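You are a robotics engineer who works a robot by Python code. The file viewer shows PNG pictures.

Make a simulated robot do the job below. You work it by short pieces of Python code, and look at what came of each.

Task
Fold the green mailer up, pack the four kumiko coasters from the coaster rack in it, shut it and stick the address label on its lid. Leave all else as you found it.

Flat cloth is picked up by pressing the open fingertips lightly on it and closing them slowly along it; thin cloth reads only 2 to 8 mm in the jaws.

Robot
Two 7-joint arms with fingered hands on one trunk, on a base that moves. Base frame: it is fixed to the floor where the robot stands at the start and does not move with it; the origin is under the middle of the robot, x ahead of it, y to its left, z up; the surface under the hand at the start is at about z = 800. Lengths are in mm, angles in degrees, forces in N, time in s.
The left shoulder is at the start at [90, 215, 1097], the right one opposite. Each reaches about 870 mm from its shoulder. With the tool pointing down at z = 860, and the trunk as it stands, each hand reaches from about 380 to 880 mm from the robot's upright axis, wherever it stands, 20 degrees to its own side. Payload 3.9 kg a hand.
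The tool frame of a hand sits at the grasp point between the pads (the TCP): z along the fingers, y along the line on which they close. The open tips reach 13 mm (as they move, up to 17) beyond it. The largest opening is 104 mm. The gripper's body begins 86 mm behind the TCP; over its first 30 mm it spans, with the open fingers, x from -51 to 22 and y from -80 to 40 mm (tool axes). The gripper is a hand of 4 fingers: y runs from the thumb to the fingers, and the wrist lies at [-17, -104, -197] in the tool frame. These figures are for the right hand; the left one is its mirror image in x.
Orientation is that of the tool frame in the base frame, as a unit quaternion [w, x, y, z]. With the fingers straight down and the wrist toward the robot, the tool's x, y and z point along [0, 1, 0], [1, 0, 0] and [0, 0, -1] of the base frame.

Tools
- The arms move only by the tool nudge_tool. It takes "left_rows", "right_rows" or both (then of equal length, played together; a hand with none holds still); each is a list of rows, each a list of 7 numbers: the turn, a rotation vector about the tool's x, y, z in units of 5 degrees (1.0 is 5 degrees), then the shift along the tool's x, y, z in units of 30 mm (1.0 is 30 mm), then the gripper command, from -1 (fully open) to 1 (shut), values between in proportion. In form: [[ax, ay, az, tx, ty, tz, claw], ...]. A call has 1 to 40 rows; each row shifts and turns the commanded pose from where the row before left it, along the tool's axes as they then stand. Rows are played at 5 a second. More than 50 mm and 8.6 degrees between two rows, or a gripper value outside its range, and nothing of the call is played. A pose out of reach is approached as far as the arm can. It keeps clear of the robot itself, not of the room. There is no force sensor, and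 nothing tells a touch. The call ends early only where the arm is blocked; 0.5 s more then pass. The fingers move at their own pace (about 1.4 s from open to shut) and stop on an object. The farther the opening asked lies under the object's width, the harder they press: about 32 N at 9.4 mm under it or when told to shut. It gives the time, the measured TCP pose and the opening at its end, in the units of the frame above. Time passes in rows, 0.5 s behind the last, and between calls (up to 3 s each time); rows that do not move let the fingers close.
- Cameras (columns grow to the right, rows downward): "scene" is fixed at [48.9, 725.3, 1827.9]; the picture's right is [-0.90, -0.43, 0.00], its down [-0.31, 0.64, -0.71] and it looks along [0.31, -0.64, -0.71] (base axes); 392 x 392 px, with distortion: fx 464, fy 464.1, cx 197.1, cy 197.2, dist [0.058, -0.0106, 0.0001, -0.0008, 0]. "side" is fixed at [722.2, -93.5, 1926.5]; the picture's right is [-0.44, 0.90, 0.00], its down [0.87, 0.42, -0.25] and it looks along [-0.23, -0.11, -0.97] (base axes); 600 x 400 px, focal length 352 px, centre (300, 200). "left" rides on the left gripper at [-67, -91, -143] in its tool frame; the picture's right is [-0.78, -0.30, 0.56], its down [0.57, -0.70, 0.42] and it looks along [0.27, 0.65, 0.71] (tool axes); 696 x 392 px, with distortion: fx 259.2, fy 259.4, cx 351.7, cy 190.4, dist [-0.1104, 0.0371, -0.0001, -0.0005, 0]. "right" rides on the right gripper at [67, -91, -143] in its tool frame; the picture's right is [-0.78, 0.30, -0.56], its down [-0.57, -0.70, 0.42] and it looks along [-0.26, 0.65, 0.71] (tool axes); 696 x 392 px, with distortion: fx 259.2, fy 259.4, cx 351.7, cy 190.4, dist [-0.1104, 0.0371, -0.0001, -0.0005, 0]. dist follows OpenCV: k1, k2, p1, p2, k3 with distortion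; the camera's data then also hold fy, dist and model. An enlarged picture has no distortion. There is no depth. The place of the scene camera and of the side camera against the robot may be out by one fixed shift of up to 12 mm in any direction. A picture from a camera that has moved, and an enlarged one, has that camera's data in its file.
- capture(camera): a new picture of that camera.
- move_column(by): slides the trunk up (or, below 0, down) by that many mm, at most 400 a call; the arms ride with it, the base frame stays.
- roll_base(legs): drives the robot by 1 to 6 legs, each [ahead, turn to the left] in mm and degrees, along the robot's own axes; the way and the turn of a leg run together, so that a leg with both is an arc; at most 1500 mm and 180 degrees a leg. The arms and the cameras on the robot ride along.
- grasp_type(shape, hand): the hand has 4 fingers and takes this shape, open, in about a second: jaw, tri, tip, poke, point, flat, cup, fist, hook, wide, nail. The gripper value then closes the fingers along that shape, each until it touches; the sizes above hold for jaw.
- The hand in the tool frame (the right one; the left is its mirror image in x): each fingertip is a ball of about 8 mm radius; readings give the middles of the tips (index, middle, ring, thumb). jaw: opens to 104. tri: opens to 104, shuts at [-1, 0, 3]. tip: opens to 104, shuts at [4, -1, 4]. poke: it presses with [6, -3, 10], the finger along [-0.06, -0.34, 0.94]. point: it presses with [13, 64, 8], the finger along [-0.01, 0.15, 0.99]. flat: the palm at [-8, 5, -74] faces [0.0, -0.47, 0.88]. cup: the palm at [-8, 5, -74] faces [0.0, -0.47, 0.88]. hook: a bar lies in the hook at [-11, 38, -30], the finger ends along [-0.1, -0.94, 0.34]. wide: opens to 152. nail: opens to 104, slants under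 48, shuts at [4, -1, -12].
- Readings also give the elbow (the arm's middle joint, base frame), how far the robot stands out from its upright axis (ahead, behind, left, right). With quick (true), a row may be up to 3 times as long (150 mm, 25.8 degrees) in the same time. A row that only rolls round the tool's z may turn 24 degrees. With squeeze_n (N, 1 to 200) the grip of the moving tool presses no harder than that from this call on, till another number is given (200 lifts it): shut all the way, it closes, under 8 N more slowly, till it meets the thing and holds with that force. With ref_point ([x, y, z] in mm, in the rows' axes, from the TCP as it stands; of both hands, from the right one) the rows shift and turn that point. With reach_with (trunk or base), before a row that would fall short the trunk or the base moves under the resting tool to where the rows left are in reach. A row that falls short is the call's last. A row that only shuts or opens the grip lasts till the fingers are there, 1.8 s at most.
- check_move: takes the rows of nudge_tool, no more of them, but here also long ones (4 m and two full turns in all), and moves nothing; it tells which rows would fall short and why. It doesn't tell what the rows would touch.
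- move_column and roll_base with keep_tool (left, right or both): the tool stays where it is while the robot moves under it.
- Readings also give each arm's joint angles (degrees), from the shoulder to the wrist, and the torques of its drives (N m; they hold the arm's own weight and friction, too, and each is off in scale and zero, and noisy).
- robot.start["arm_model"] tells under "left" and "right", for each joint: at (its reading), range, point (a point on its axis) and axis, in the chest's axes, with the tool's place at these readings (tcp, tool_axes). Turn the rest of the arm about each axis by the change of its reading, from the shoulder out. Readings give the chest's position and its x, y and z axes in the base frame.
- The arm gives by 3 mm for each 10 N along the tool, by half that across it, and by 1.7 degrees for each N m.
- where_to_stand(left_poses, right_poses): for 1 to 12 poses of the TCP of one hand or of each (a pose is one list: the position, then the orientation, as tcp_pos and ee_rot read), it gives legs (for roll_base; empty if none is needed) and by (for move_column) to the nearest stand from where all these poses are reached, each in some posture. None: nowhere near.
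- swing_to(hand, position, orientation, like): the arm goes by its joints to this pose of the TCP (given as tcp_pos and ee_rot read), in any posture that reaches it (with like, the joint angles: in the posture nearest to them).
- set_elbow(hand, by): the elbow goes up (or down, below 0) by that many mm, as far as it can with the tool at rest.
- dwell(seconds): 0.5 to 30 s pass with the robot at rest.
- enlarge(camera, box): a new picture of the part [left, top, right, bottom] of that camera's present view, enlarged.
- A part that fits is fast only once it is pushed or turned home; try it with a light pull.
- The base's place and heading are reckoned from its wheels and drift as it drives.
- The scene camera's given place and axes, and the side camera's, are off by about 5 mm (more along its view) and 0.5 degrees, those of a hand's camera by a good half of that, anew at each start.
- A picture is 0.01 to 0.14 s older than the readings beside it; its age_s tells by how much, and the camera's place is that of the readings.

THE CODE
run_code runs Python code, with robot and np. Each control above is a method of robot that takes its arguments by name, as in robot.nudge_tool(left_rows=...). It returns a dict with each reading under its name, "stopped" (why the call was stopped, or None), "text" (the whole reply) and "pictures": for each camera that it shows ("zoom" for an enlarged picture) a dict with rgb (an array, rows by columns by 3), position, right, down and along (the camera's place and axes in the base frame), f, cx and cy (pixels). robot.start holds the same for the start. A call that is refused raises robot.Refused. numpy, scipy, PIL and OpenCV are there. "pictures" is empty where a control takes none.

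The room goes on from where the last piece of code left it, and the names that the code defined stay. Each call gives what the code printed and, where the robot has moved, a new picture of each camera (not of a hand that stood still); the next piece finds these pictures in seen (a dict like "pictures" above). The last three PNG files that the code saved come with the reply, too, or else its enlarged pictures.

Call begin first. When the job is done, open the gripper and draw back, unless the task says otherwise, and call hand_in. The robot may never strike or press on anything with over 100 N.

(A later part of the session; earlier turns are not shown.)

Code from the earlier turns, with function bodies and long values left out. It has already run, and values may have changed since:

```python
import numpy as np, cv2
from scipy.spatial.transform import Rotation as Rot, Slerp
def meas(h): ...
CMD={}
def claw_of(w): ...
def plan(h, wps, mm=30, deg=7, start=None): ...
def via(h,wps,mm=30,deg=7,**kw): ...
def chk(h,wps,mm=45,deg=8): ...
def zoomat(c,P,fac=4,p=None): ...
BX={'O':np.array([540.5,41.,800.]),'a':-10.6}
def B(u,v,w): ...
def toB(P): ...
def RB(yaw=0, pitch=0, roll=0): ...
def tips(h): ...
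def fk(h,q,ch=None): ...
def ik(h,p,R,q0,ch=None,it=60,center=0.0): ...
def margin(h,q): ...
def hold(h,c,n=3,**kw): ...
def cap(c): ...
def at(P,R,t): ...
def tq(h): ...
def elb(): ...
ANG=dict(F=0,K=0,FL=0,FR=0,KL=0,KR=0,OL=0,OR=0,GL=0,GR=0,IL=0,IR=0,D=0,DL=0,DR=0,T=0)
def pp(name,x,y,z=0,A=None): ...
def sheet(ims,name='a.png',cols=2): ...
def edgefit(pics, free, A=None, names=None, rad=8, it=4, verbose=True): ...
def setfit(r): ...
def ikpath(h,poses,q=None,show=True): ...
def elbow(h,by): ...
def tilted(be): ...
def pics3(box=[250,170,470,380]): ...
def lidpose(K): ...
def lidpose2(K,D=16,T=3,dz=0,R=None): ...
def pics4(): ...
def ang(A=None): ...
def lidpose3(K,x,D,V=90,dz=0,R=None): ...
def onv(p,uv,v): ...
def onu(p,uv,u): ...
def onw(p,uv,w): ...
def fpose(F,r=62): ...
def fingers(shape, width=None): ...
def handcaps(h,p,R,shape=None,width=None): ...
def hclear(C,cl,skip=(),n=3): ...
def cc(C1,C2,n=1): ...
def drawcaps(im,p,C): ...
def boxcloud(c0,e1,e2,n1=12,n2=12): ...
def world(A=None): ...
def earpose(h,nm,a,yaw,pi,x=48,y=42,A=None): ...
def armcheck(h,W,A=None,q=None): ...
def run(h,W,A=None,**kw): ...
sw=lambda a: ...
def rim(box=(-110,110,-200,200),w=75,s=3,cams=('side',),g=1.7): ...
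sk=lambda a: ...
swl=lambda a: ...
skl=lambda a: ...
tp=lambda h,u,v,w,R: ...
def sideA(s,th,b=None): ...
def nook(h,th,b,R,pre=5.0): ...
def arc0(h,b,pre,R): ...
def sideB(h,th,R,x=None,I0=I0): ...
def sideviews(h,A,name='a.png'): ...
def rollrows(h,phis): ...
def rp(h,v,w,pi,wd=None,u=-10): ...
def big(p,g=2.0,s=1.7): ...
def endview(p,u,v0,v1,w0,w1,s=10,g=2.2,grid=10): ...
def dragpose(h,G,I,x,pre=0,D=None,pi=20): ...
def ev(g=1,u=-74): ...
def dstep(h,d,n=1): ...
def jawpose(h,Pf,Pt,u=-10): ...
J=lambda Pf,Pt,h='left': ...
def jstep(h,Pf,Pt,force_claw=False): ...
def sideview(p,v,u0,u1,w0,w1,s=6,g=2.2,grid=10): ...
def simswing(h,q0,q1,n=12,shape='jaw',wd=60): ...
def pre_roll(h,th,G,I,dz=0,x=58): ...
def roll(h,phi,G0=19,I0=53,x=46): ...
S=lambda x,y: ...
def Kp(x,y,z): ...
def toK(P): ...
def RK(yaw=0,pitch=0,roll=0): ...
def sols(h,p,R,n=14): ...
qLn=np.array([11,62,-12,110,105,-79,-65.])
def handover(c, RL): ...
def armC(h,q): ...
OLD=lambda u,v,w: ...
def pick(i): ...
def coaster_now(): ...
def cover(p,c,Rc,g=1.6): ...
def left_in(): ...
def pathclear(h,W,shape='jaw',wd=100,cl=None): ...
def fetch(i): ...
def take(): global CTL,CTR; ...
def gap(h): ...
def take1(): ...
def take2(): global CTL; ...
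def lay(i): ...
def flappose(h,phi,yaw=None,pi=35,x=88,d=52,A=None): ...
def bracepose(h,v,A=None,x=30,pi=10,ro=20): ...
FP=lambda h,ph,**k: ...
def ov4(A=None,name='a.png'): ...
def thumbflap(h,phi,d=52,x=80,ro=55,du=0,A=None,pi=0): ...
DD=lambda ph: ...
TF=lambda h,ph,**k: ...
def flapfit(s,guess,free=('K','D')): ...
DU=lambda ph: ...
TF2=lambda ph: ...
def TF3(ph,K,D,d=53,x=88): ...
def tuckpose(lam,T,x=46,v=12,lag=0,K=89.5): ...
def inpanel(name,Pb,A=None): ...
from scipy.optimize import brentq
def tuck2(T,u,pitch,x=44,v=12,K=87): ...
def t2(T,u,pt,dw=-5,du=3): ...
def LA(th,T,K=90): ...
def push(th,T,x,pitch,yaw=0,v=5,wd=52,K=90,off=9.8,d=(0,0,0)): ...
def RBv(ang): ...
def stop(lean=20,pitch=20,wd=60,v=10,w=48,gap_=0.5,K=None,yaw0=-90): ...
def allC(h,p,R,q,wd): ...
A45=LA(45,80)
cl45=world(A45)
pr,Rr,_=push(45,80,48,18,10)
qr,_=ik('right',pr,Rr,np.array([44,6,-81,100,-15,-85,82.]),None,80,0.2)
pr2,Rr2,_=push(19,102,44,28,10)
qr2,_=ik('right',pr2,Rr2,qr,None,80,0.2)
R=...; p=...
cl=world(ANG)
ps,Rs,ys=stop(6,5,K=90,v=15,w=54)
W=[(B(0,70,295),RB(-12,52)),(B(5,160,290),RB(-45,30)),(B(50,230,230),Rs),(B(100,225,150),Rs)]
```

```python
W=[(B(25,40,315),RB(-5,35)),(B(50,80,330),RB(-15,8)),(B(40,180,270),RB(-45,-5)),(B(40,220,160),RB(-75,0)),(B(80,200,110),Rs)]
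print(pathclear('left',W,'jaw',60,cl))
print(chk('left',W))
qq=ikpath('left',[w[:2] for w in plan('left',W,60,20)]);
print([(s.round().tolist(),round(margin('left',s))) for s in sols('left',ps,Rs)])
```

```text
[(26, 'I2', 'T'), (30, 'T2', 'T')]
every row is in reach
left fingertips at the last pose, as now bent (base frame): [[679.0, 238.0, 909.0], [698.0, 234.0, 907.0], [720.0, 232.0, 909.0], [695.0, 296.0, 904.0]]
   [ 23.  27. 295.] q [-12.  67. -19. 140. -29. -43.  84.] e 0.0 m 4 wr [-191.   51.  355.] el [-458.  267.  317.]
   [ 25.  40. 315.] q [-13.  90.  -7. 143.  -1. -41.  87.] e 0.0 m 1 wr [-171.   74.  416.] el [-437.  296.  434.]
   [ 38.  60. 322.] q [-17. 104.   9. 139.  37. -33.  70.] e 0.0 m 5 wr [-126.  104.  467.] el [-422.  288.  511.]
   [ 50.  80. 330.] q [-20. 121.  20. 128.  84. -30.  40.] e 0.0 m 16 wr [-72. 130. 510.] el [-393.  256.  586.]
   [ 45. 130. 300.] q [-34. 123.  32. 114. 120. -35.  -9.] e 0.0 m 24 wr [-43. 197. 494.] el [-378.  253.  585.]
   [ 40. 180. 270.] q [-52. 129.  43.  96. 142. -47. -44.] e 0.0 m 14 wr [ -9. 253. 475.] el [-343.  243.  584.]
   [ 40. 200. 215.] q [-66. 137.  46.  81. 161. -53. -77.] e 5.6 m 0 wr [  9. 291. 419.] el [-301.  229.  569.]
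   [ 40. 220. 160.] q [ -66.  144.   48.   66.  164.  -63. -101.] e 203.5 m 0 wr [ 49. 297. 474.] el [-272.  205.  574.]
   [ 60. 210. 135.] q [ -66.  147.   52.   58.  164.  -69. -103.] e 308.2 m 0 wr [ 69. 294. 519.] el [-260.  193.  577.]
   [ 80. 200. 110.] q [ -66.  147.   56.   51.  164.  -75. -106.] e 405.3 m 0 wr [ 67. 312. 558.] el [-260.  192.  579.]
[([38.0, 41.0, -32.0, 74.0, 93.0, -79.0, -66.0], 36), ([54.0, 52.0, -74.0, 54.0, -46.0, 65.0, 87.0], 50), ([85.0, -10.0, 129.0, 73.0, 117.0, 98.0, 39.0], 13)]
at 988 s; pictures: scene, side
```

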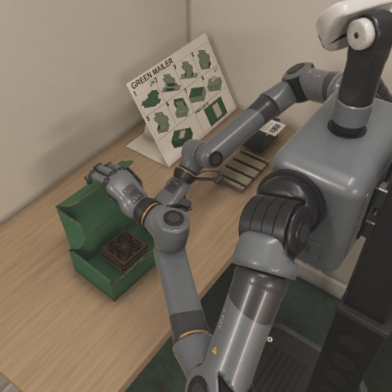

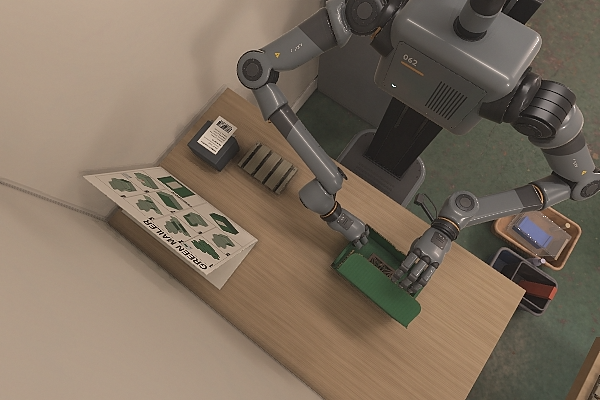

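```python
W=[(B(0,70,295),RB(-12,52)),(B(0,160,280),RB(-45,32)),(B(20,210,190),RB(-75,12)),(B(60,190,100),Rs)]
print(pathclear('left',W,'jaw',60,cl))
print(chk('left',W))
qq=ikpath('left',[w[:2] for w in plan('left',W,60,20)]+[(B(115,150,60),Rs),(B(110,16,54),Rs),(ps,Rs)]);
run('left',W,mm=30,deg=7,c=claw_of(60))
print(elb())
```

```text
[(28, 'I2', 'GL'), (35, 'M0', 'DL')]
every row is in reach
left fingertips at the last pose, as now bent (base frame): [[657.0, 233.0, 899.0], [676.0, 230.0, 897.0], [697.0, 227.0, 899.0], [673.0, 292.0, 894.0]]
   [ 10.  42. 285.] q [-24.  54.  -9. 134. -54. -22.  96.] e 0.0 m 10 wr [-208.   80.  313.] el [-516.  228.  277.]
   [  0.  70. 295.] q [-31.  57.   3. 133. -45.  -9.  96.] e 0.0 m 11 wr [-211.  132.  334.] el [-537.  236.  302.]
   [  0. 115. 288.] q [-32.  69.  14. 119. -35.  19.  99.] e 0.0 m 25 wr [-177.  228.  364.] el [-519.  269.  358.]
   [ -0. 160. 280.] q [-22.  81.   9. 101. -29.  46.  96.] e 0.0 m 43 wr [-124.  308.  391.] el [-469.  290.  401.]
   [ 10. 185. 235.] q [  5.  89. -22.  85. -26.  61.  85.] e 0.0 m 54 wr [-64. 339. 378.] el [-403.  296.  426.]
   [ 20. 210. 190.] q [ 33.  82. -48.  67. -37.  78.  78.] e 0.0 m 37 wr [ -1. 352. 361.] el [-335.  285.  413.]
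   [ 40. 200. 145.] q [ 44.  74. -61.  57. -40.  80.  76.] e 0.0 m 35 wr [ 40. 333. 324.] el [-289.  267.  398.]
   [ 60. 190. 100.] q [ 52.  63. -72.  43. -42.  83.  72.] e 0.0 m 32 wr [ 81. 312. 285.] el [-241.  234.  379.]
   [115. 150.  60.] q [  64.   39. -127.   12.    8.   86.   61.] e 0.3 m 10 wr [136. 272. 246.] el [-173.  146.  345.]
   [110.  16.  54.] q [ 60.  49. -86.  48. -35.  65.  82.] e 0.0 m 46 wr [131. 138. 239.] el [-187.  178.  366.]
   [92. 16. 58.] q [ 57.  53. -80.  55. -41.  64.  85.] e 0.0 m 51 wr [113. 138. 243.] el [-203.  196.  365.]
arm left margin 12 [(168, 'wr', 'T'), (192, 'fore', 'OL')]
  left B [ 57.5 188.5  99.4] err [-2.5 -1.5 -0.6] rot [-0.3 -0.4 -0.2] w 43.5 q [42, 57, -43, 41, -65, 90, 76]
  elbows [-246.  226.  347.] [-149. -579.  338.]
None
at 992 s; pictures: scene, left, side
```

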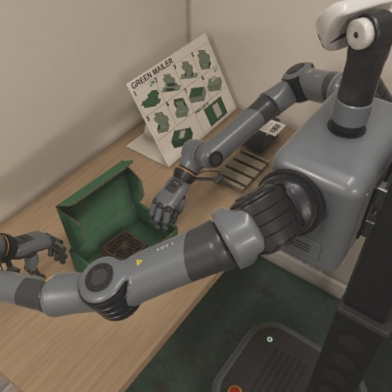

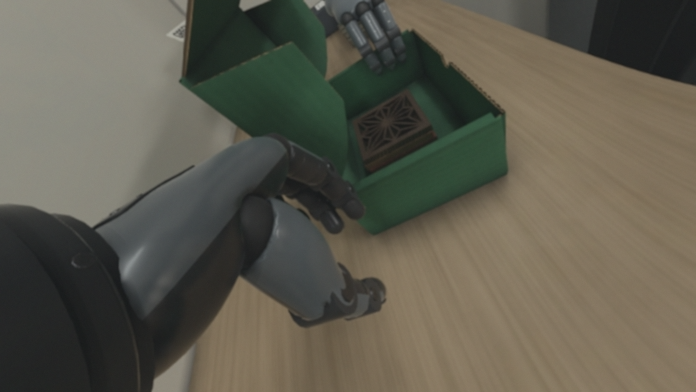

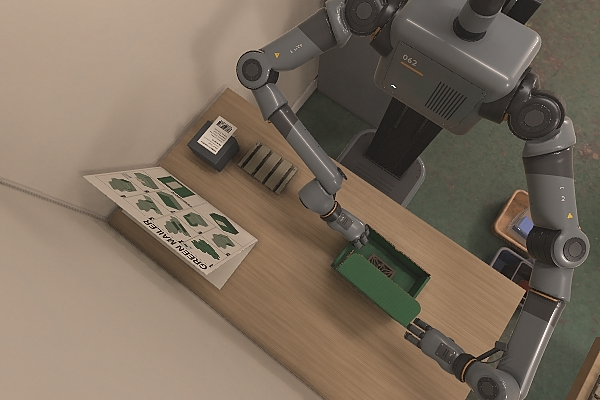

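```python
p,R=CMD['right']; pm,Rm=meas('right')
print(toB(p),toB(pm))
cl=world(ANG)
p1=pm.copy()
W=[(p1,R),(p1+np.array([0,0,50]),R),(B(-60,-150,170),RB(85,15))]
print(pathclear('right',W[1:],'jaw',34,cl))
via('right',W[:1],c=claw_of(34)); hold('right',claw_of(34),2,squeeze_n=200)
via('right',W[1:],mm=20)
P=pics4()
r=edgefit(P,['u','v','a','K','D','T','F'],A=dict(ANG),rad=6); setfit(r); print({k:round(float(v),1) for k,v in ANG.items()},BX)
p0,R0,_=push(95.6,64,54,-8,10,K=85,off=35)
W=[(B(-40,-130,300),RB(55,5)),(B(30,-40,335),RB(25,-8)),(p0,R0)]
print(pathclear('right',W,'jaw',52,world(ANG)))
print(chk('right',W))
qq=ikpath('right',[w[:2] for w in plan('right',W,60,20)]);
```

```text
[ -45.1 -122.1   52.1] [ -43.7 -120.6   53.9]
[(7, 'I2', 'IR'), (11, 'I2', 'IR')]
  right B [ -43.  -118.2   54.6] err [0.7 2.4 0.7] rot [-0.   0.5  0.1] w 6.5 q [53, 47, -81, 111, 86, -22, -29]
  right B [ -43.5 -117.1   55.2] err [0.2 3.5 1.3] rot [ 0.2  0.3 -0.1] w 34.2 q [53, 47, -81, 111, 85, -22, -29]
  right B [ -60.8 -149.5  171. ] err [-0.8  0.5  1. ] rot [ 0.1  0.4 -0.2] w 34.2 q [55, 62, -73, 132, 68, -31, 2]
fit {'u': 3.3, 'v': -0.2, 'a': -0.4, 'K': 0.3, 'D': 0.1, 'T': 0.2, 'F': -0.8} n [84, 209, 203, 243] med 0.78
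{'F': 86.2, 'K': 85.4, 'FL': 90.0, 'FR': 90.0, 'KL': 90.0, 'KR': 90.0, 'OL': 90.0, 'OR': 90.0, 'GL': 88.0, 'GR': 87.0, 'IL': 92.0, 'IR': 93.0, 'D': -0.6, 'DL': 99.5, 'DR': 94.5, 'T': 64.2} {'O': array([568.8,  91.9, 800. ]), 'a': np.float64(-15.098740575634015)}
[(26, 'T2', 'T'), (28, 'T2', 'T')]
every row is in reach
right fingertips at the last pose, as now bent (base frame): [[698.0, 83.0, 1076.0], [696.0, 63.0, 1076.0], [694.0, 42.0, 1080.0], [647.0, 79.0, 1084.0]]
   [ -55. -143.  213.] q [ 53.  59. -65. 135.  57. -43.  20.] e 0.0 m 9 wr [ -73. -286.  384.] el [-166. -625.  377.]
   [ -47. -137.  257.] q [ 56.  55. -60. 137.  53. -57.  34.] e 0.0 m 7 wr [ -86. -264.  436.] el [-150. -605.  378.]
   [ -40. -130.  300.] q [ 65.  52. -59. 136.  56. -69.  48.] e 0.0 m 8 wr [ -96. -239.  487.] el [-126. -581.  408.]
   [ -5. -85. 317.] q [ 84.  43. -69. 121.  63. -74.  64.] e 0.0 m 23 wr [ -68. -164.  516.] el [ -93. -513.  473.]
   [ 30. -40. 335.] q [101.  32. -77. 102.  76. -76.  74.] e 0.0 m 39 wr [-32. -87. 544.] el [ -90. -435.  535.]
   [ 67. -15. 308.] q [102.  24. -82.  89.  75. -74.  77.] e 0.0 m 41 wr [ -1. -54. 518.] el [ -91. -394.  528.]
   [104.  11. 282.] q [101.  13. -84.  73.  74. -74.  78.] e 0.0 m 36 wr [ 32. -19. 491.] el [ -97. -347.  506.]
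at 997 s; pictures: scene, right, side, 1811_zoom.png, 1812_zoom.png
```

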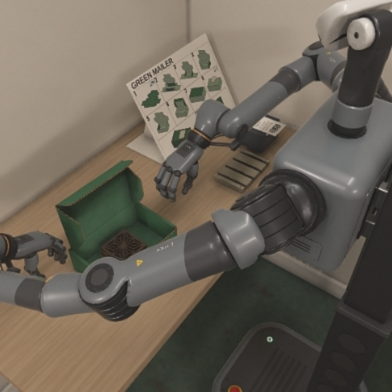

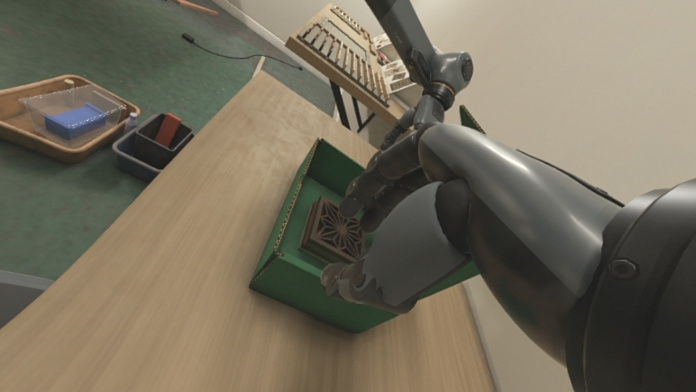

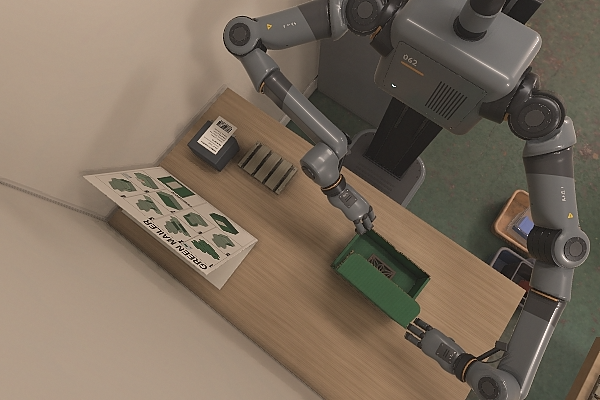

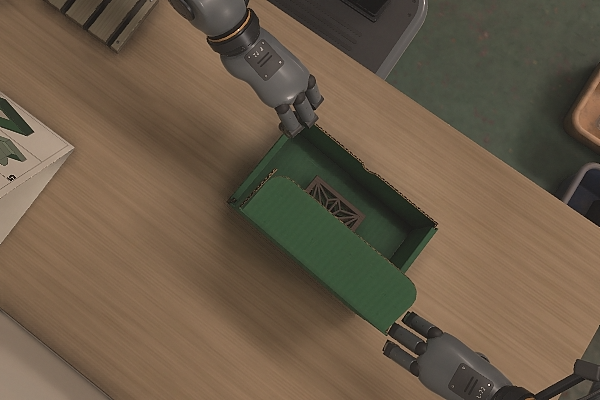

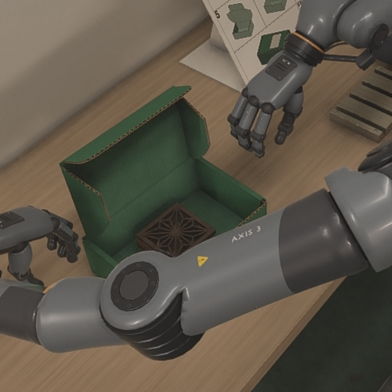

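```python
run('right',W,mm=30,deg=7,c=claw_of(52))
elb()
z1=zoomat('side',B(0,90,40),6); z2=zoomat('side',B(0,-90,40),6); z3=zoomat('scene',B(0,-100,40),6)
def br(im,g=1.8): return np.clip(im.astype(float)*g,0,255).astype(np.uint8)
sheet([br(z1['rgb']),br(z2['rgb']),br(z3['rgb']),br(cap('left')['rgb'])],'b.png',2)
ov4(ANG)
pm,Rm=meas('right'); print(((tips('right')-pm)@Rm).round(1))
```

```text
arm right margin 8 [(164, 'fore', 'T'), (182, 'upper', 'wall')]
  right B [104.1  12.4 284.3] err [0.3 1.5 2.4] rot [0.2 0.2 0. ] w 34.2 q [92, 10, -72, 71, 62, -82, 74]
  elbows [-251.  225.  347.] [ -94. -341.  462.]
[[  8.7  25.4   4. ]
 [-10.8  25.8   3.7]
 [-32.1  25.1  -0.2]
 [  0.1 -26.4   2.8]]
at 1000 s; pictures: scene, right, side, b.png, a.png
```

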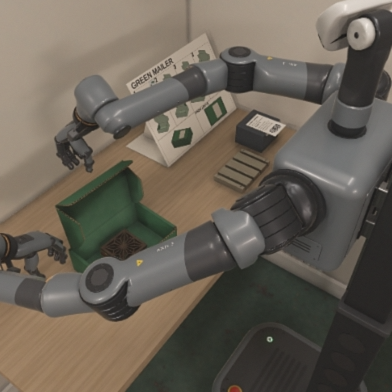

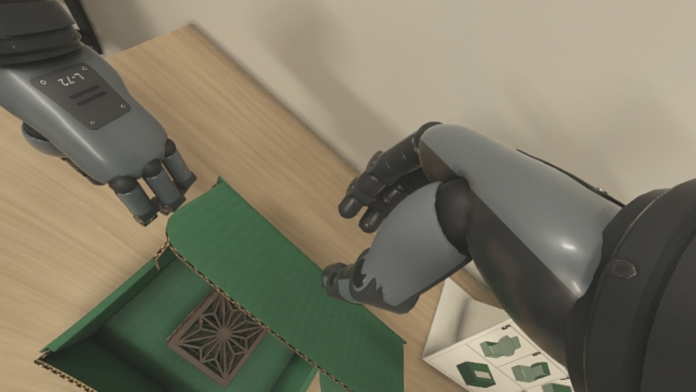

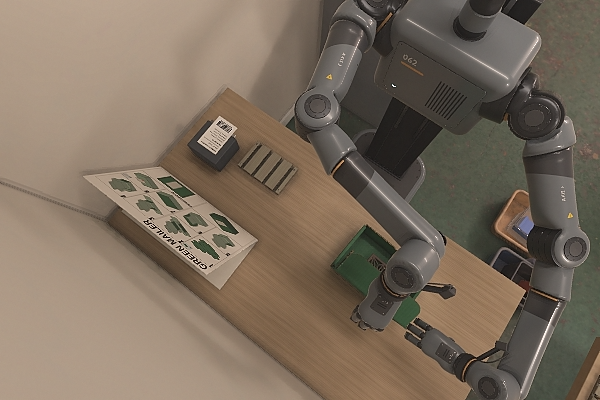

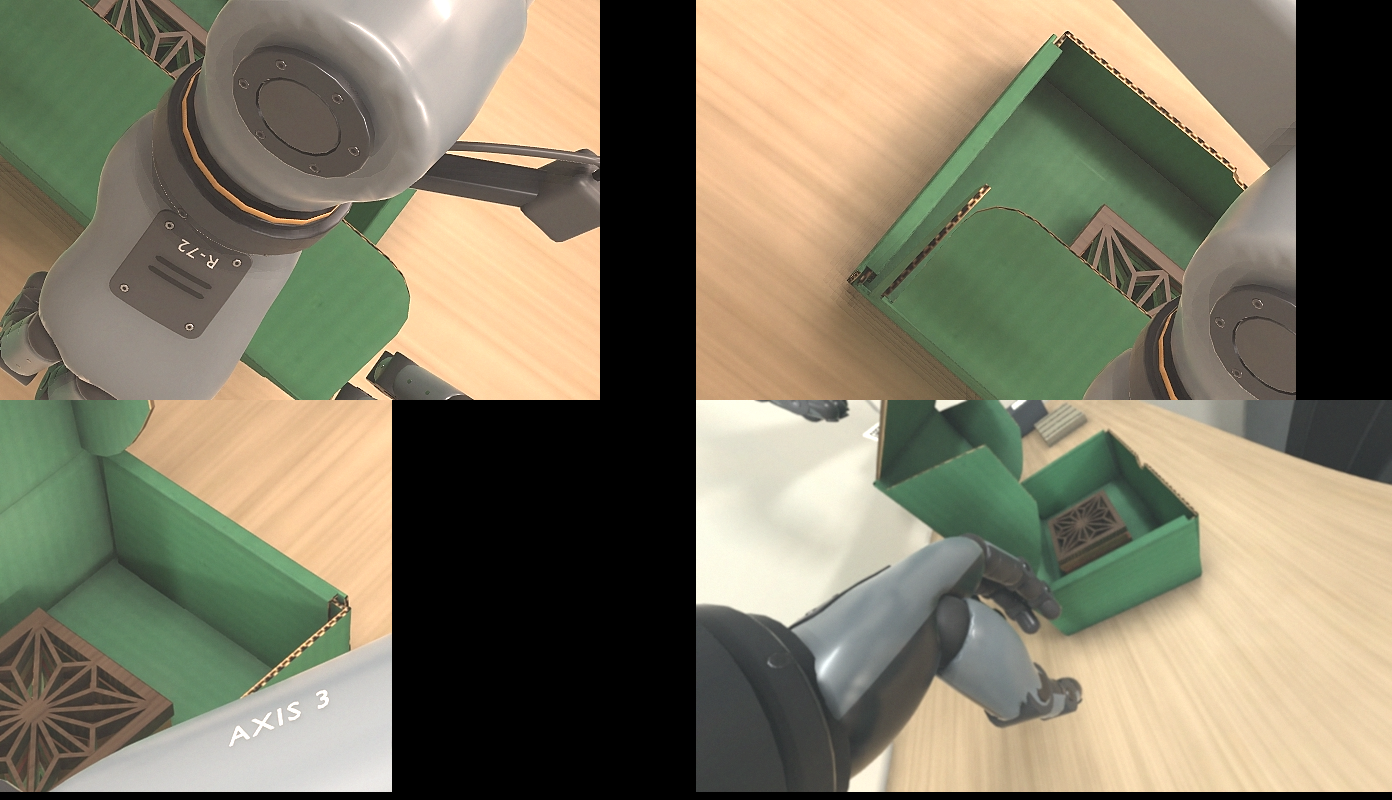

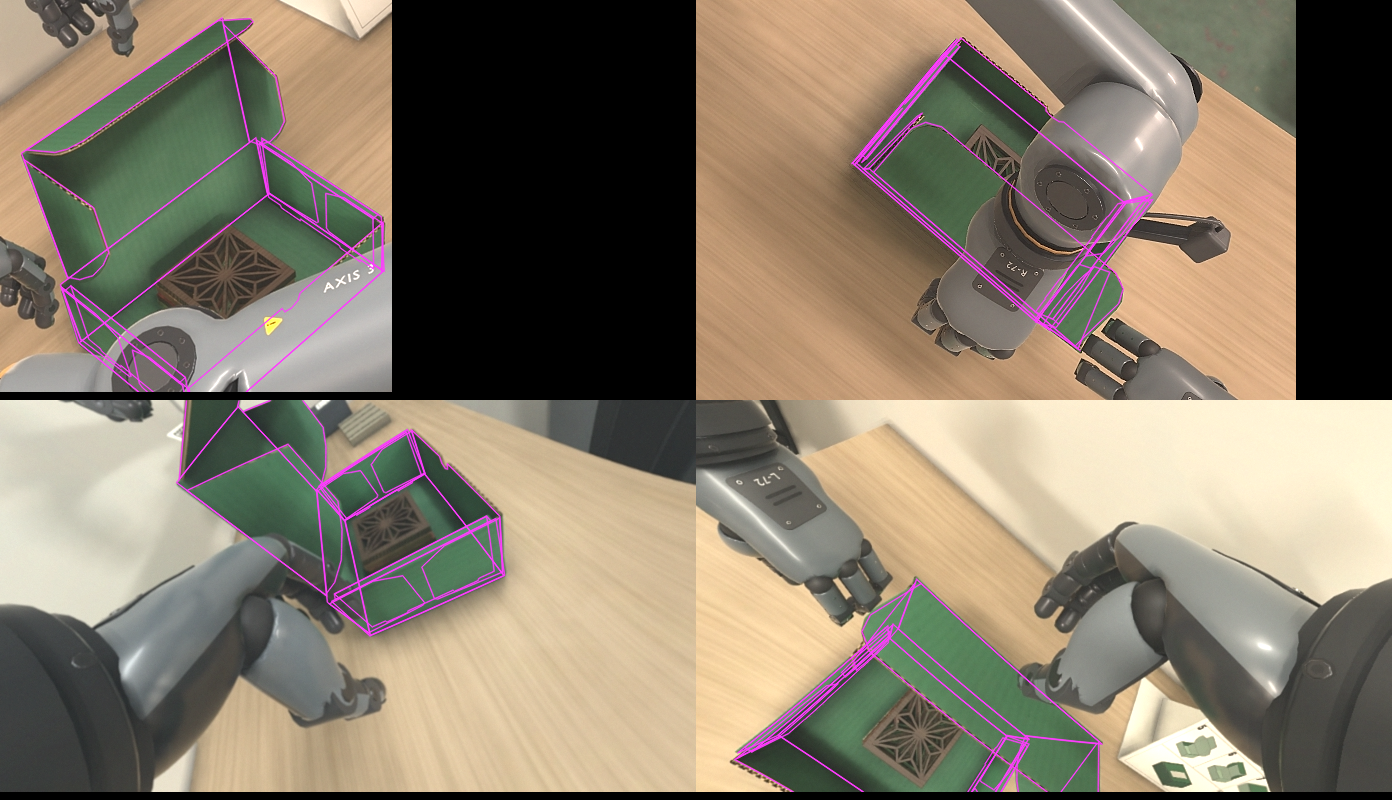

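```python
hold('right',claw_of(52),2); hold('left',claw_of(60),2)
pm,Rm=meas('right'); print(((tips('right')-pm)@Rm).round(1))
YW=8
P1=[(95.2,64.2,54,-8,85.4,14),(95.2,64.2,54,-8,85.4,9.8),(88,68,53.5,-5,87,9.3),(80,72,53,-2,89,9),(72,75,52,2,90,8.6)]
W=[push(th,T,x,pt,YW,K=K,off=o)[:2] for th,T,x,pt,K,o in P1]
for (th,T,x,pt,K,o),w in zip(P1,W):
    C=handcaps('right',w[0],w[1],'jaw',52); print(th,hclear(C,world(LA(th,T,K)),n=3))
print(chk('right',W))
t0r=tq('right')
via('right',W[:1],mm=15)
via('right',W[1:],mm=10)
P=pics4()
r=edgefit(P,['u','v','a','K','D','T'],A=LA(73,74),rad=8); setfit(r); print({k:round(float(ANG[k]),1) for k in 'FKDT'},BX)
print(inpanel('T',toB(tips('right')[3])).round(1))
ov4(ANG)
```

```text
right B [104.4  12.  282.7] err [0.6 1.1 0.8] rot [0.2 0.2 0.1] w 49.8 q [92, 10, -72, 71, 62, -82, 74]
  left B [ 52.3 189.4 101.3] err [-3.2 -1.2  1.3] rot [-0.5 -0.3  0.1] w 58.0 q [42, 57, -43, 41, -64, 90, 76]
[[ 10.7  33.3   3.4]
 [-11.1  33.4   3. ]
 [-32.7  34.2  -0.5]
 [ -0.2 -34.1   2.6]]
95.2 [(4, 'T2', 'T'), (20, 'T1', 'T'), (29, 'I2', 'T')]
95.2 [(0, 'T2', 'T'), (16, 'T1', 'T'), (25, 'I2', 'T')]
88 [(-1, 'T2', 'T'), (16, 'T1', 'T'), (18, 'I2', 'T')]
80 [(-1, 'T2', 'T'), (10, 'I2', 'T'), (12, 'M2', 'T')]
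72 [(-1, 'T2', 'T'), (6, 'I2', 'T'), (8, 'M2', 'T')]
every row is in reach
right fingertips at the last pose, as now bent (base frame): [[618.0, 105.0, 1029.0], [616.0, 84.0, 1029.0], [613.0, 63.0, 1033.0], [550.0, 104.0, 1028.0]]
  right B [ 92.7  11.1 266.7] err [1.7 1.4 3. ] rot [0.3 0.2 0.1] w 49.8 q [92, 11, -74, 74, 62, -82, 79]
  right B [ 11.1  10.4 232.3] err [-0.9  0.7  3. ] rot [ 0.2  0.4 -0. ] w 51.9 q [86, 14, -81, 97, 46, -88, 100]
fit {'u': -1.0, 'v': -0.1, 'a': 0.4, 'K': 0.2, 'D': 1.6, 'T': 1.1} n [68, 103, 268, 183] med 0.83
{'F': 86.2, 'K': 90.2, 'D': 18.6, 'T': 75.1} {'O': array([567.8,  92. , 800. ]), 'a': np.float64(-14.707267288692542)}
[ 49.3   5.7 -12.6]
at 1006 s; pictures: scene, right, left, side, a.png
```

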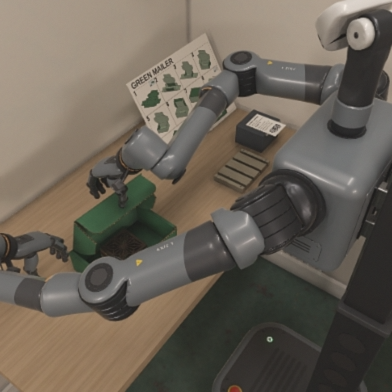

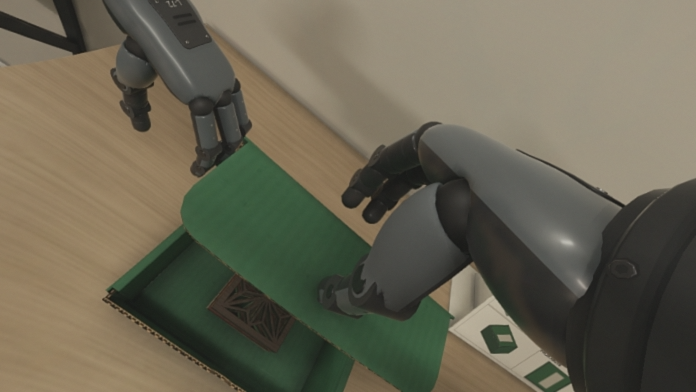

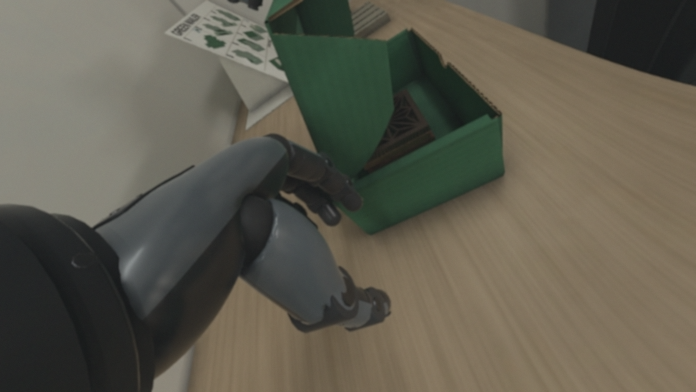

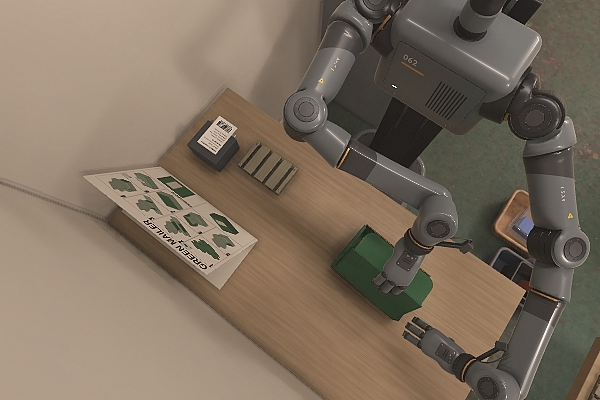

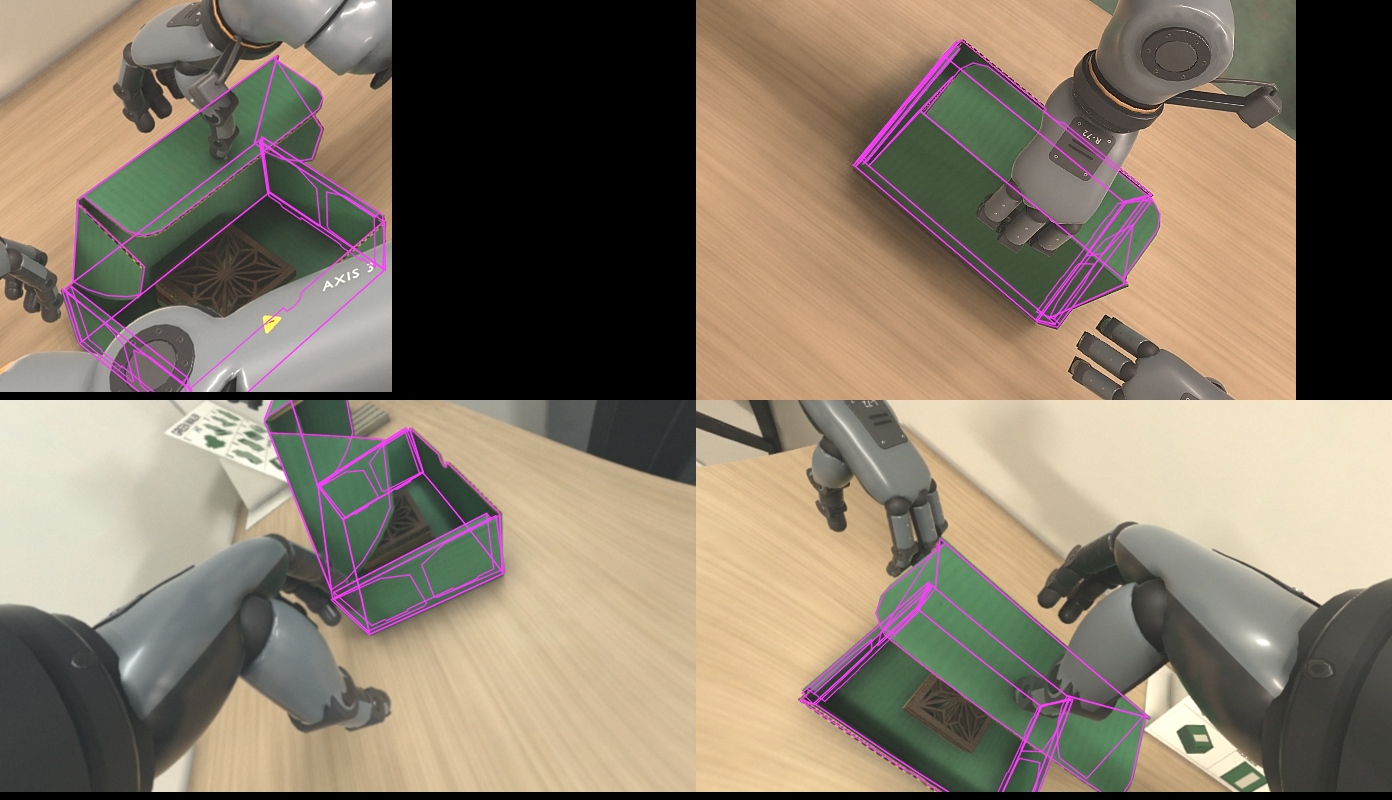

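```python
P2=[(64,76,48.5,6,90.3,9.5),(55,78,47.5,11,90.3,9.5)]
W=[push(th,T,x,pt,YW,K=K,off=o)[:2] for th,T,x,pt,K,o in P2]
for (th,T,x,pt,K,o),w in zip(P2,W):
    C=handcaps('right',w[0],w[1],'jaw',52); print(th,hclear(C,world(LA(th,T,K)),n=3))
print(chk('right',W))
via('right',W,mm=8)
P=pics4()
r=edgefit(P,['u','v','a','K','D','T'],A=LA(55,77),rad=8); setfit(r); print({k:round(float(ANG[k]),1) for k in 'FKDT'},BX)
print(inpanel('T',toB(tips('right')[3])).round(1), inpanel('D',np.array([toB(t) for t in tips('right')[:3]])).round(1))
z1=zoomat('scene',B(30,100,90),6); z2=zoomat('side',B(20,-100,90),6); z3=zoomat('side',B(20,100,90),6)
sheet([br(z1['rgb']),br(z2['rgb']),br(z3['rgb']),br(cap('left')['rgb'])],'b.png',2)
ov4(ANG)
```

```text
64 [(0, 'T2', 'T'), (8, 'I2', 'D'), (10, 'M2', 'D')]
55 [(0, 'T2', 'T'), (6, 'I2', 'D'), (9, 'M2', 'D')]
every row is in reach
right fingertips at the last pose, as now bent (base frame): [[583.0, 115.0, 1004.0], [580.0, 94.0, 1004.0], [577.0, 73.0, 1008.0], [515.0, 113.0, 992.0]]
  right B [-24.8  12.3 202.8] err [-0.9  2.7  3.6] rot [0.5 0.4 0.1] w 52.2 q [84, 12, -89, 104, 34, -92, 110]
fit {'u': 0.3, 'v': 0.2, 'a': -0.4, 'K': 1.7, 'D': -6.1, 'T': 6.5} n [97, 137, 255, 147] med 0.72
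{'F': 86.2, 'K': 91.7, 'D': 28.9, 'T': 83.5} {'O': array([568.2,  92.2, 800. ]), 'a': np.float64(-15.069409914422774)}
[ 59.    6.8 -12.8] [[144.2  27.4  -5.8]
 [142.8   5.8  -8.7]
 [144.  -15.6 -13.3]]
at 1007 s; pictures: scene, right, side, b.png, a.png
```

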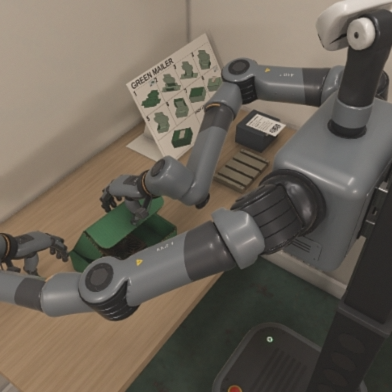

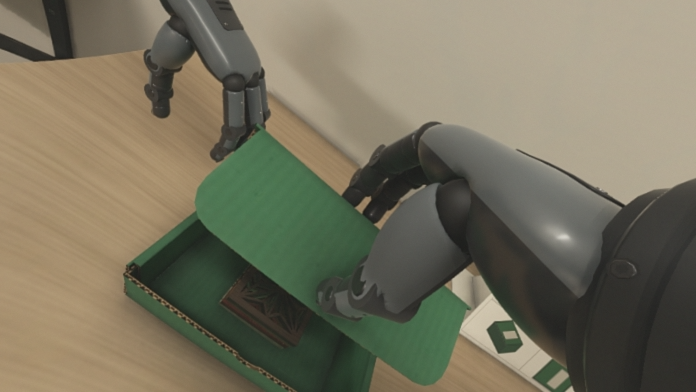

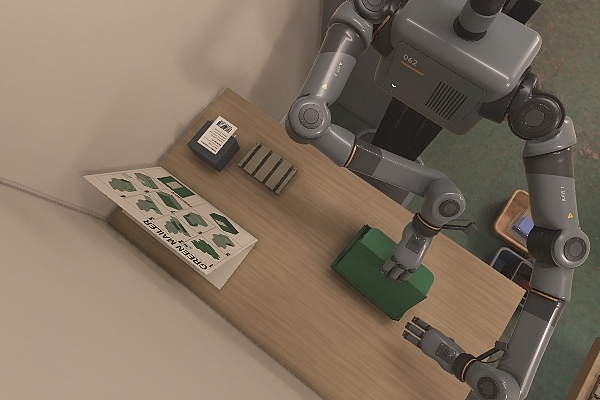

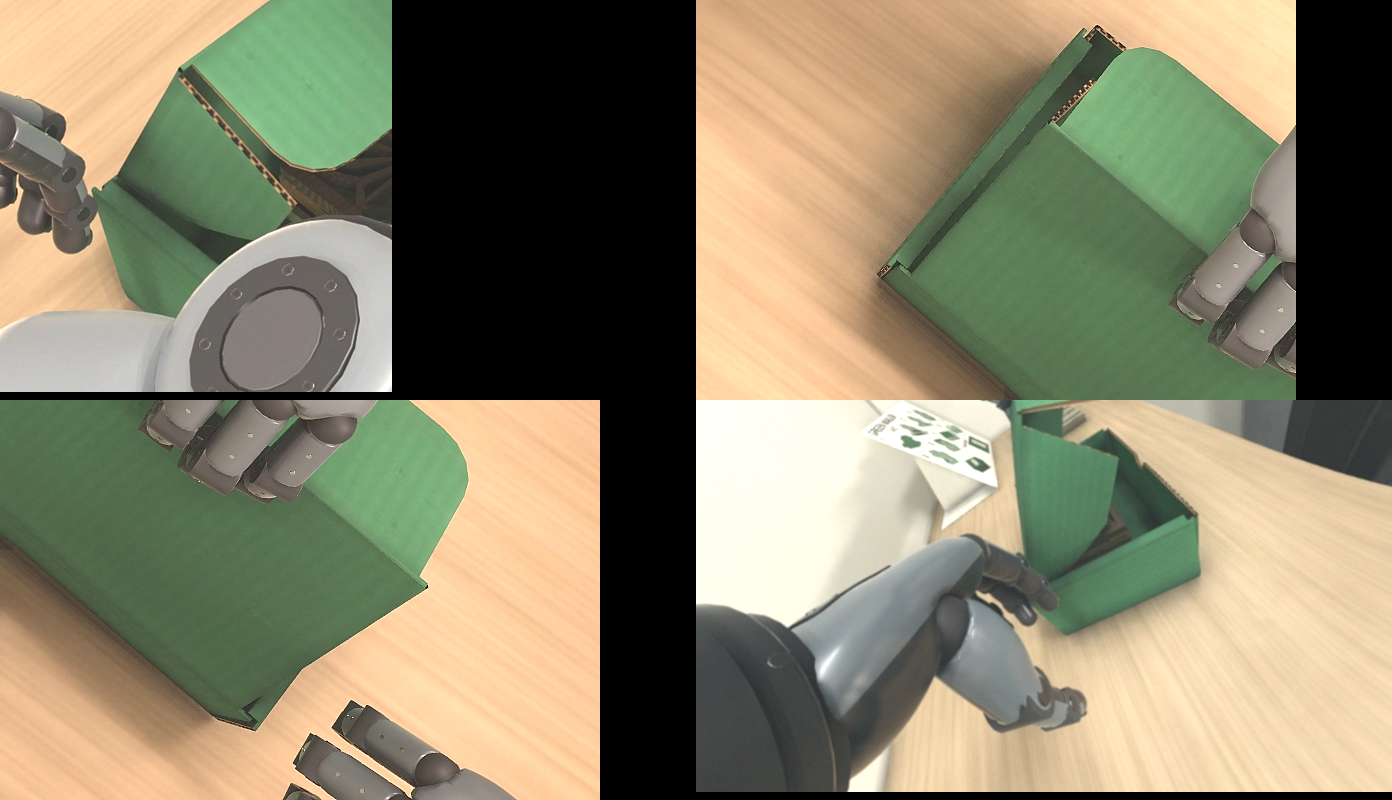

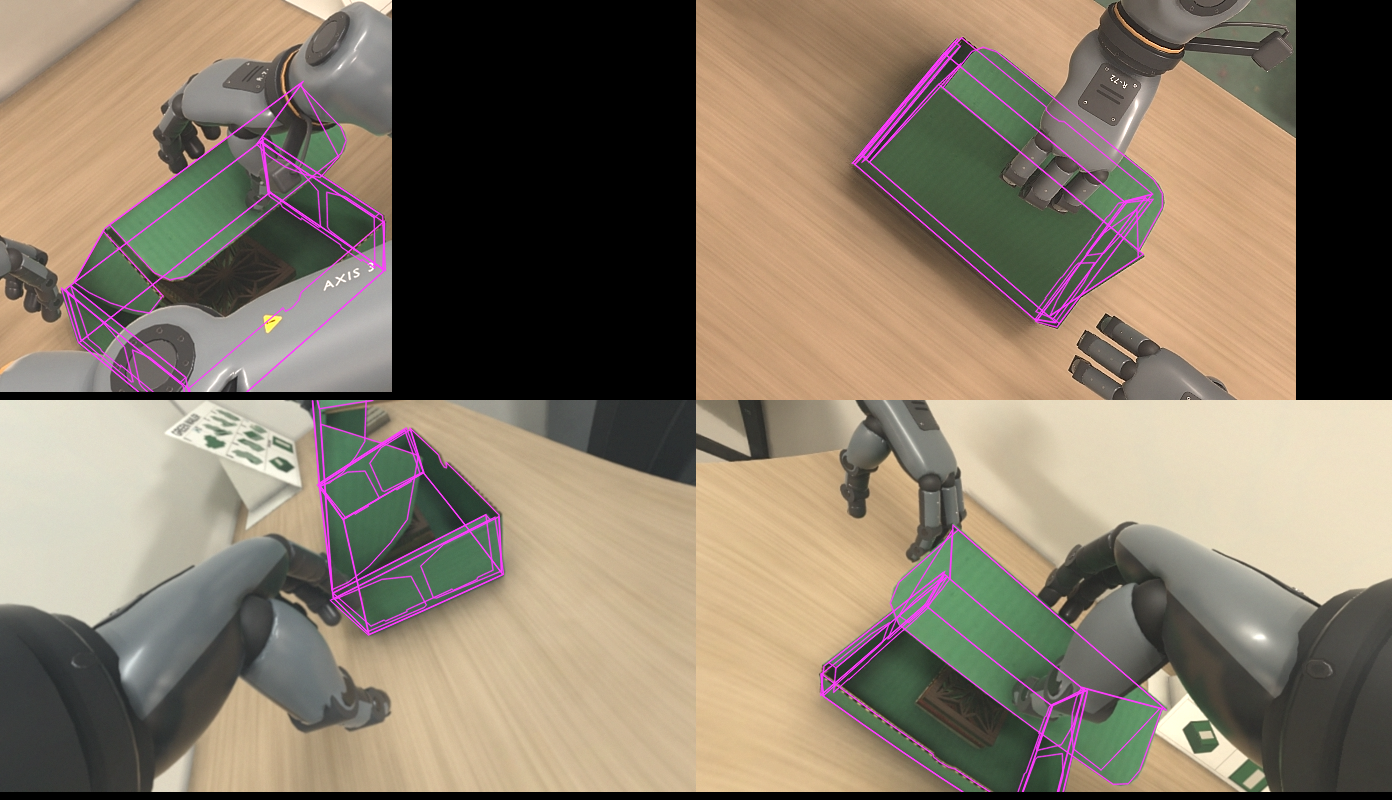

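```python
THc=np.array([-0.2,-34.1,2.6]); IXc=np.array([10.7,33.3,3.4]); MDc=np.array([-11.1,33.4,3.0])
DOFF=np.array([-5.,0,1.])
def corner(th,T,x,yaw=6,v=5,K=91,oT=9.5,oF=9.5,d=(0,0,0),verbose=False):
    A=LA(th,T,K); Pt=pp('T',x,v,-oT,A)
    def f(pt):
        R=RB(yaw,pt); p=at(B(*Pt),R,THc)
        return max(inpanel('D',toB(p+R@t),A)[2] for t in (IXc,MDc))+oF
    pt=brentq(f,-45,70); R=RB(yaw,pt); p=at(B(*(Pt+DOFF+np.array(d))),R,THc)
    if verbose: print(th,T,x,'pitch',round(pt,1),'TCP',toB(p).round(1),'s',round(149-inpanel('D',toB(p+R@IXc)-DOFF-np.array(d),A)[0],1),'tip',pp('T',70,0,0,A).round(1))
    return p,R
for a in [(59.4,83.5,59),(54,80,54),(49,77,50),(45,76,47),(40,85,46),(35,95,45),(30,102,44),(27,103,44),(24,103,44),(21,102,44),(19,102,44)]:
    corner(*a,verbose=True)
print(toB(meas('right')[0]), toB(CMD['right'][0]))
W=[corner(54,80,54,d=(0,-2,-3)),corner(49,77,50,d=(0,-2,-3)),corner(45,76,47,d=(0,-2,-3))]
print(chk('right',W))
```

```text
Traceback (most recent call last):
  File "code207", line 13, in <module>
    corner(*a,verbose=True)
    ~~~~~~^^^^^^^^^^^^^^^^^
  File "code207", line 9, in corner
    pt=brentq(f,-45,70); R=RB(yaw,pt); p=at(B(*(Pt+DOFF+np.array(d))),R,THc)
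ValueError: f(a) and f(b) must have different signs
at 1007 s; pictures: none, as the robot has not moved
```

```python
def corner(th,T,x,yaw=6,v=5,K=91,oT=9.5,oF=9.5,d=(0,0,0),verbose=False):
    A=LA(th,T,K); Pt=pp('T',x,v,-oT,A)
    def f(pt):
        R=RB(yaw,pt); p=at(B(*Pt),R,THc)
        return max(inpanel('D',toB(p+R@t),A)[2] for t in (IXc,MDc))+oF
    hi=90-th
    pt=hi if f(hi)>0 else brentq(f,hi-85,hi)
    R=RB(yaw,pt); p=at(B(*(Pt+DOFF+np.array(d))),R,THc)
    if verbose: print(th,T,x,'pitch',round(pt,1),'TCP',toB(p).round(1),'s',round(149-inpanel('D',toB(p+R@IXc)-DOFF-np.array(d),A)[0],1),'tip',pp('T',70,0,0,A).round(1))
    return p,R
for a in [(59.4,83.5,59),(59.4,83.5,55),(54,80,54),(49,77,52),(45,76,50),(40,85,48),(35,95,46),(30,102,44),(27,103,44),(24,103,44),(21,102,44),(19,102,44)]:
    corner(*a,verbose=True)
print(toB(meas('right')[0]), toB(CMD['right'][0]))
```

```text
59.4 83.5 59 pitch 30.6 TCP [-35.3   8.1 211.9] s -16.1 tip [-64.3   0.  178.2]
59.4 83.5 55 pitch 14.0 TCP [-27.2   8.6 204.7] s 3.6 tip [-64.3   0.  178.2]
54 80 54 pitch 14.1 TCP [-37.6   8.6 195.7] s 6.3 tip [-75.    0.  168.3]
49 77 52 pitch 13.0 TCP [-45.2   8.6 186.1] s 10.4 tip [-84.1   0.  158.1]
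45 76 50 pitch 13.1 TCP [-50.2   8.6 177.5] s 14.0 tip [-89.9   0.  147.8]
40 85 48 pitch 19.1 TCP [-53.2   8.5 161.7] s 20.5 tip [-88.2   0.  124.8]
35 95 46 pitch 23.4 TCP [-52.8   8.4 145.8] s 29.3 tip [-81.6   0.  103.3]
30 102 44 pitch 25.7 TCP [-51.8   8.3 132.2] s 37.2 tip [-75.2   0.   86.4]
27 103 44 pitch 28.6 TCP [-53.7   8.2 125.4] s 38.1 tip [-74.2   0.   78.2]
24 103 44 pitch 31.5 TCP [-55.8   8.1 118.8] s 38.1 tip [-74.    0.   70.4]
21 102 44 pitch 34.4 TCP [-58.4   8.  112.3] s 37.4 tip [-74.6   0.   62.7]
19 102 44 pitch 36.3 TCP [-59.5   7.9 107.8] s 37.5 tip [-74.    0.   57.5]
[-25.1  11.9 202.8] [-24.2   9.2 199.2]
at 1007 s; pictures: none, as the robot has not moved
```

```python
def corner(th,T,x,wd=52,yaw=6,v=5,K=91,oT=9.5,oF=9.5,d=(0,0,0),verbose=False):
    A=LA(th,T,K); Pt=pp('T',x,v,-oT,A); e=(wd-52)/2
    TH_=THc-[0,e,0]; IX_=IXc+[0,e,0]; MD_=MDc+[0,e,0]
    def f(pt):
        R=RB(yaw,pt); p=at(B(*Pt),R,TH_)
        return max(inpanel('D',toB(p+R@t),A)[2] for t in (IX_,MD_))+oF
    hi=90-th
    pt=hi if f(hi)>0 else brentq(f,hi-85,hi)
    R=RB(yaw,pt); p=at(B(*(Pt+DOFF+np.array(d))),R,TH_)
    if verbose: print(th,T,x,wd,'pitch',round(pt,1),'TCP',toB(p).round(1),'s',round(149-inpanel('D',toB(p+R@IX_)-DOFF-np.array(d),A)[0],1),'tip',pp('T',70,0,0,A).round(1))
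    return p,R,claw_of(wd)
dd=(0,-2,-3)
W=[corner(55,81,53,56,d=dd,verbose=True),corner(50,78,51,60,d=dd,verbose=True),corner(45,76,49,62,d=dd,verbose=True)]
Wn=[corner(*a,62,verbose=True) for a in [(40,85,48),(35,95,46),(30,102,44),(27,103,44),(24,103,44),(20,102,44)]]
print(chk('right',W+Wn))
via('right',W,mm=7,deg=3)
P=pics4()
r=edgefit(P,['u','v','a','K','D','T'],A=LA(46,76,91),rad=8); setfit(r); print({k:round(float(ANG[k]),1) for k in 'FKDT'},BX)
def contacts():
    tb=np.array([toB(t) for t in tips('right')])-DOFF
    print('th',round(180-ANG['K']-ANG['D'],1),'T',round(ANG['T'],1),'thumb',inpanel('T',tb[3]).round(1),'fingers',inpanel('D',tb[:3]).round(1).tolist(),'tip',pp('T',70,0,0).round(1))
contacts()
ov4(ANG)
```

```text
55 81 53 56 pitch 5.3 TCP [-31.3   6.9 189.8] s 17.5 tip [-72.9   0.  169.9]
50 78 51 60 pitch 1.6 TCP [-37.    7.2 178.7] s 26.6 tip [-82.1   0.  159.8]
45 76 49 62 pitch 1.8 TCP [-43.    7.3 168.6] s 31.4 tip [-89.9   0.  147.8]
40 85 48 62 pitch 8.6 TCP [-46.3   9.2 156.4] s 37.0 tip [-88.2   0.  124.8]
35 95 46 62 pitch 13.1 TCP [-45.6   9.1 141.2] s 45.6 tip [-81.6   0.  103.3]
30 102 44 62 pitch 16.2 TCP [-44.6   9.  128.5] s 52.7 tip [-75.2   0.   86.4]
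27 103 44 62 pitch 19.1 TCP [-46.3   9.  122. ] s 53.5 tip [-74.2   0.   78.2]
24 103 44 62 pitch 22.0 TCP [-48.3   8.9 115.8] s 53.6 tip [-74.    0.   70.4]
20 102 44 62 pitch 25.9 TCP [-51.3   8.8 107.6] s 52.9 tip [-74.3   0.   60.1]
every row is in reach
right fingertips at the last pose, as now bent (base frame): [[555.0, 120.0, 921.0], [551.0, 100.0, 921.0], [546.0, 79.0, 925.0], [490.0, 121.0, 893.0]]
  right B [-43.7   9.  172.5] err [-0.7  1.7  3.9] rot [ 0.4 -0.1  0.2] w 61.7 q [81, 10, -87, 101, 39, -91, 110]
fit {'u': -0.3, 'v': -0.1, 'a': -0.2, 'K': 0.7, 'D': -0.8, 'T': -3.3} n [122, 204, 259, 98] med 0.87
{'F': 86.2, 'K': 91.7, 'D': 42.2, 'T': 72.7} {'O': array([567.9,  92.2, 800. ]), 'a': np.float64(-15.225459570646539)}
th 46.1 T 72.7 thumb [53.1  4.3 -7.1] fingers [[116.6, 23.0, -9.9], [115.4, 1.9, -10.3], [116.8, -19.7, -14.2]] tip [-91.4   0.  154.5]
at 1009 s; pictures: scene, right, side, a.png
```

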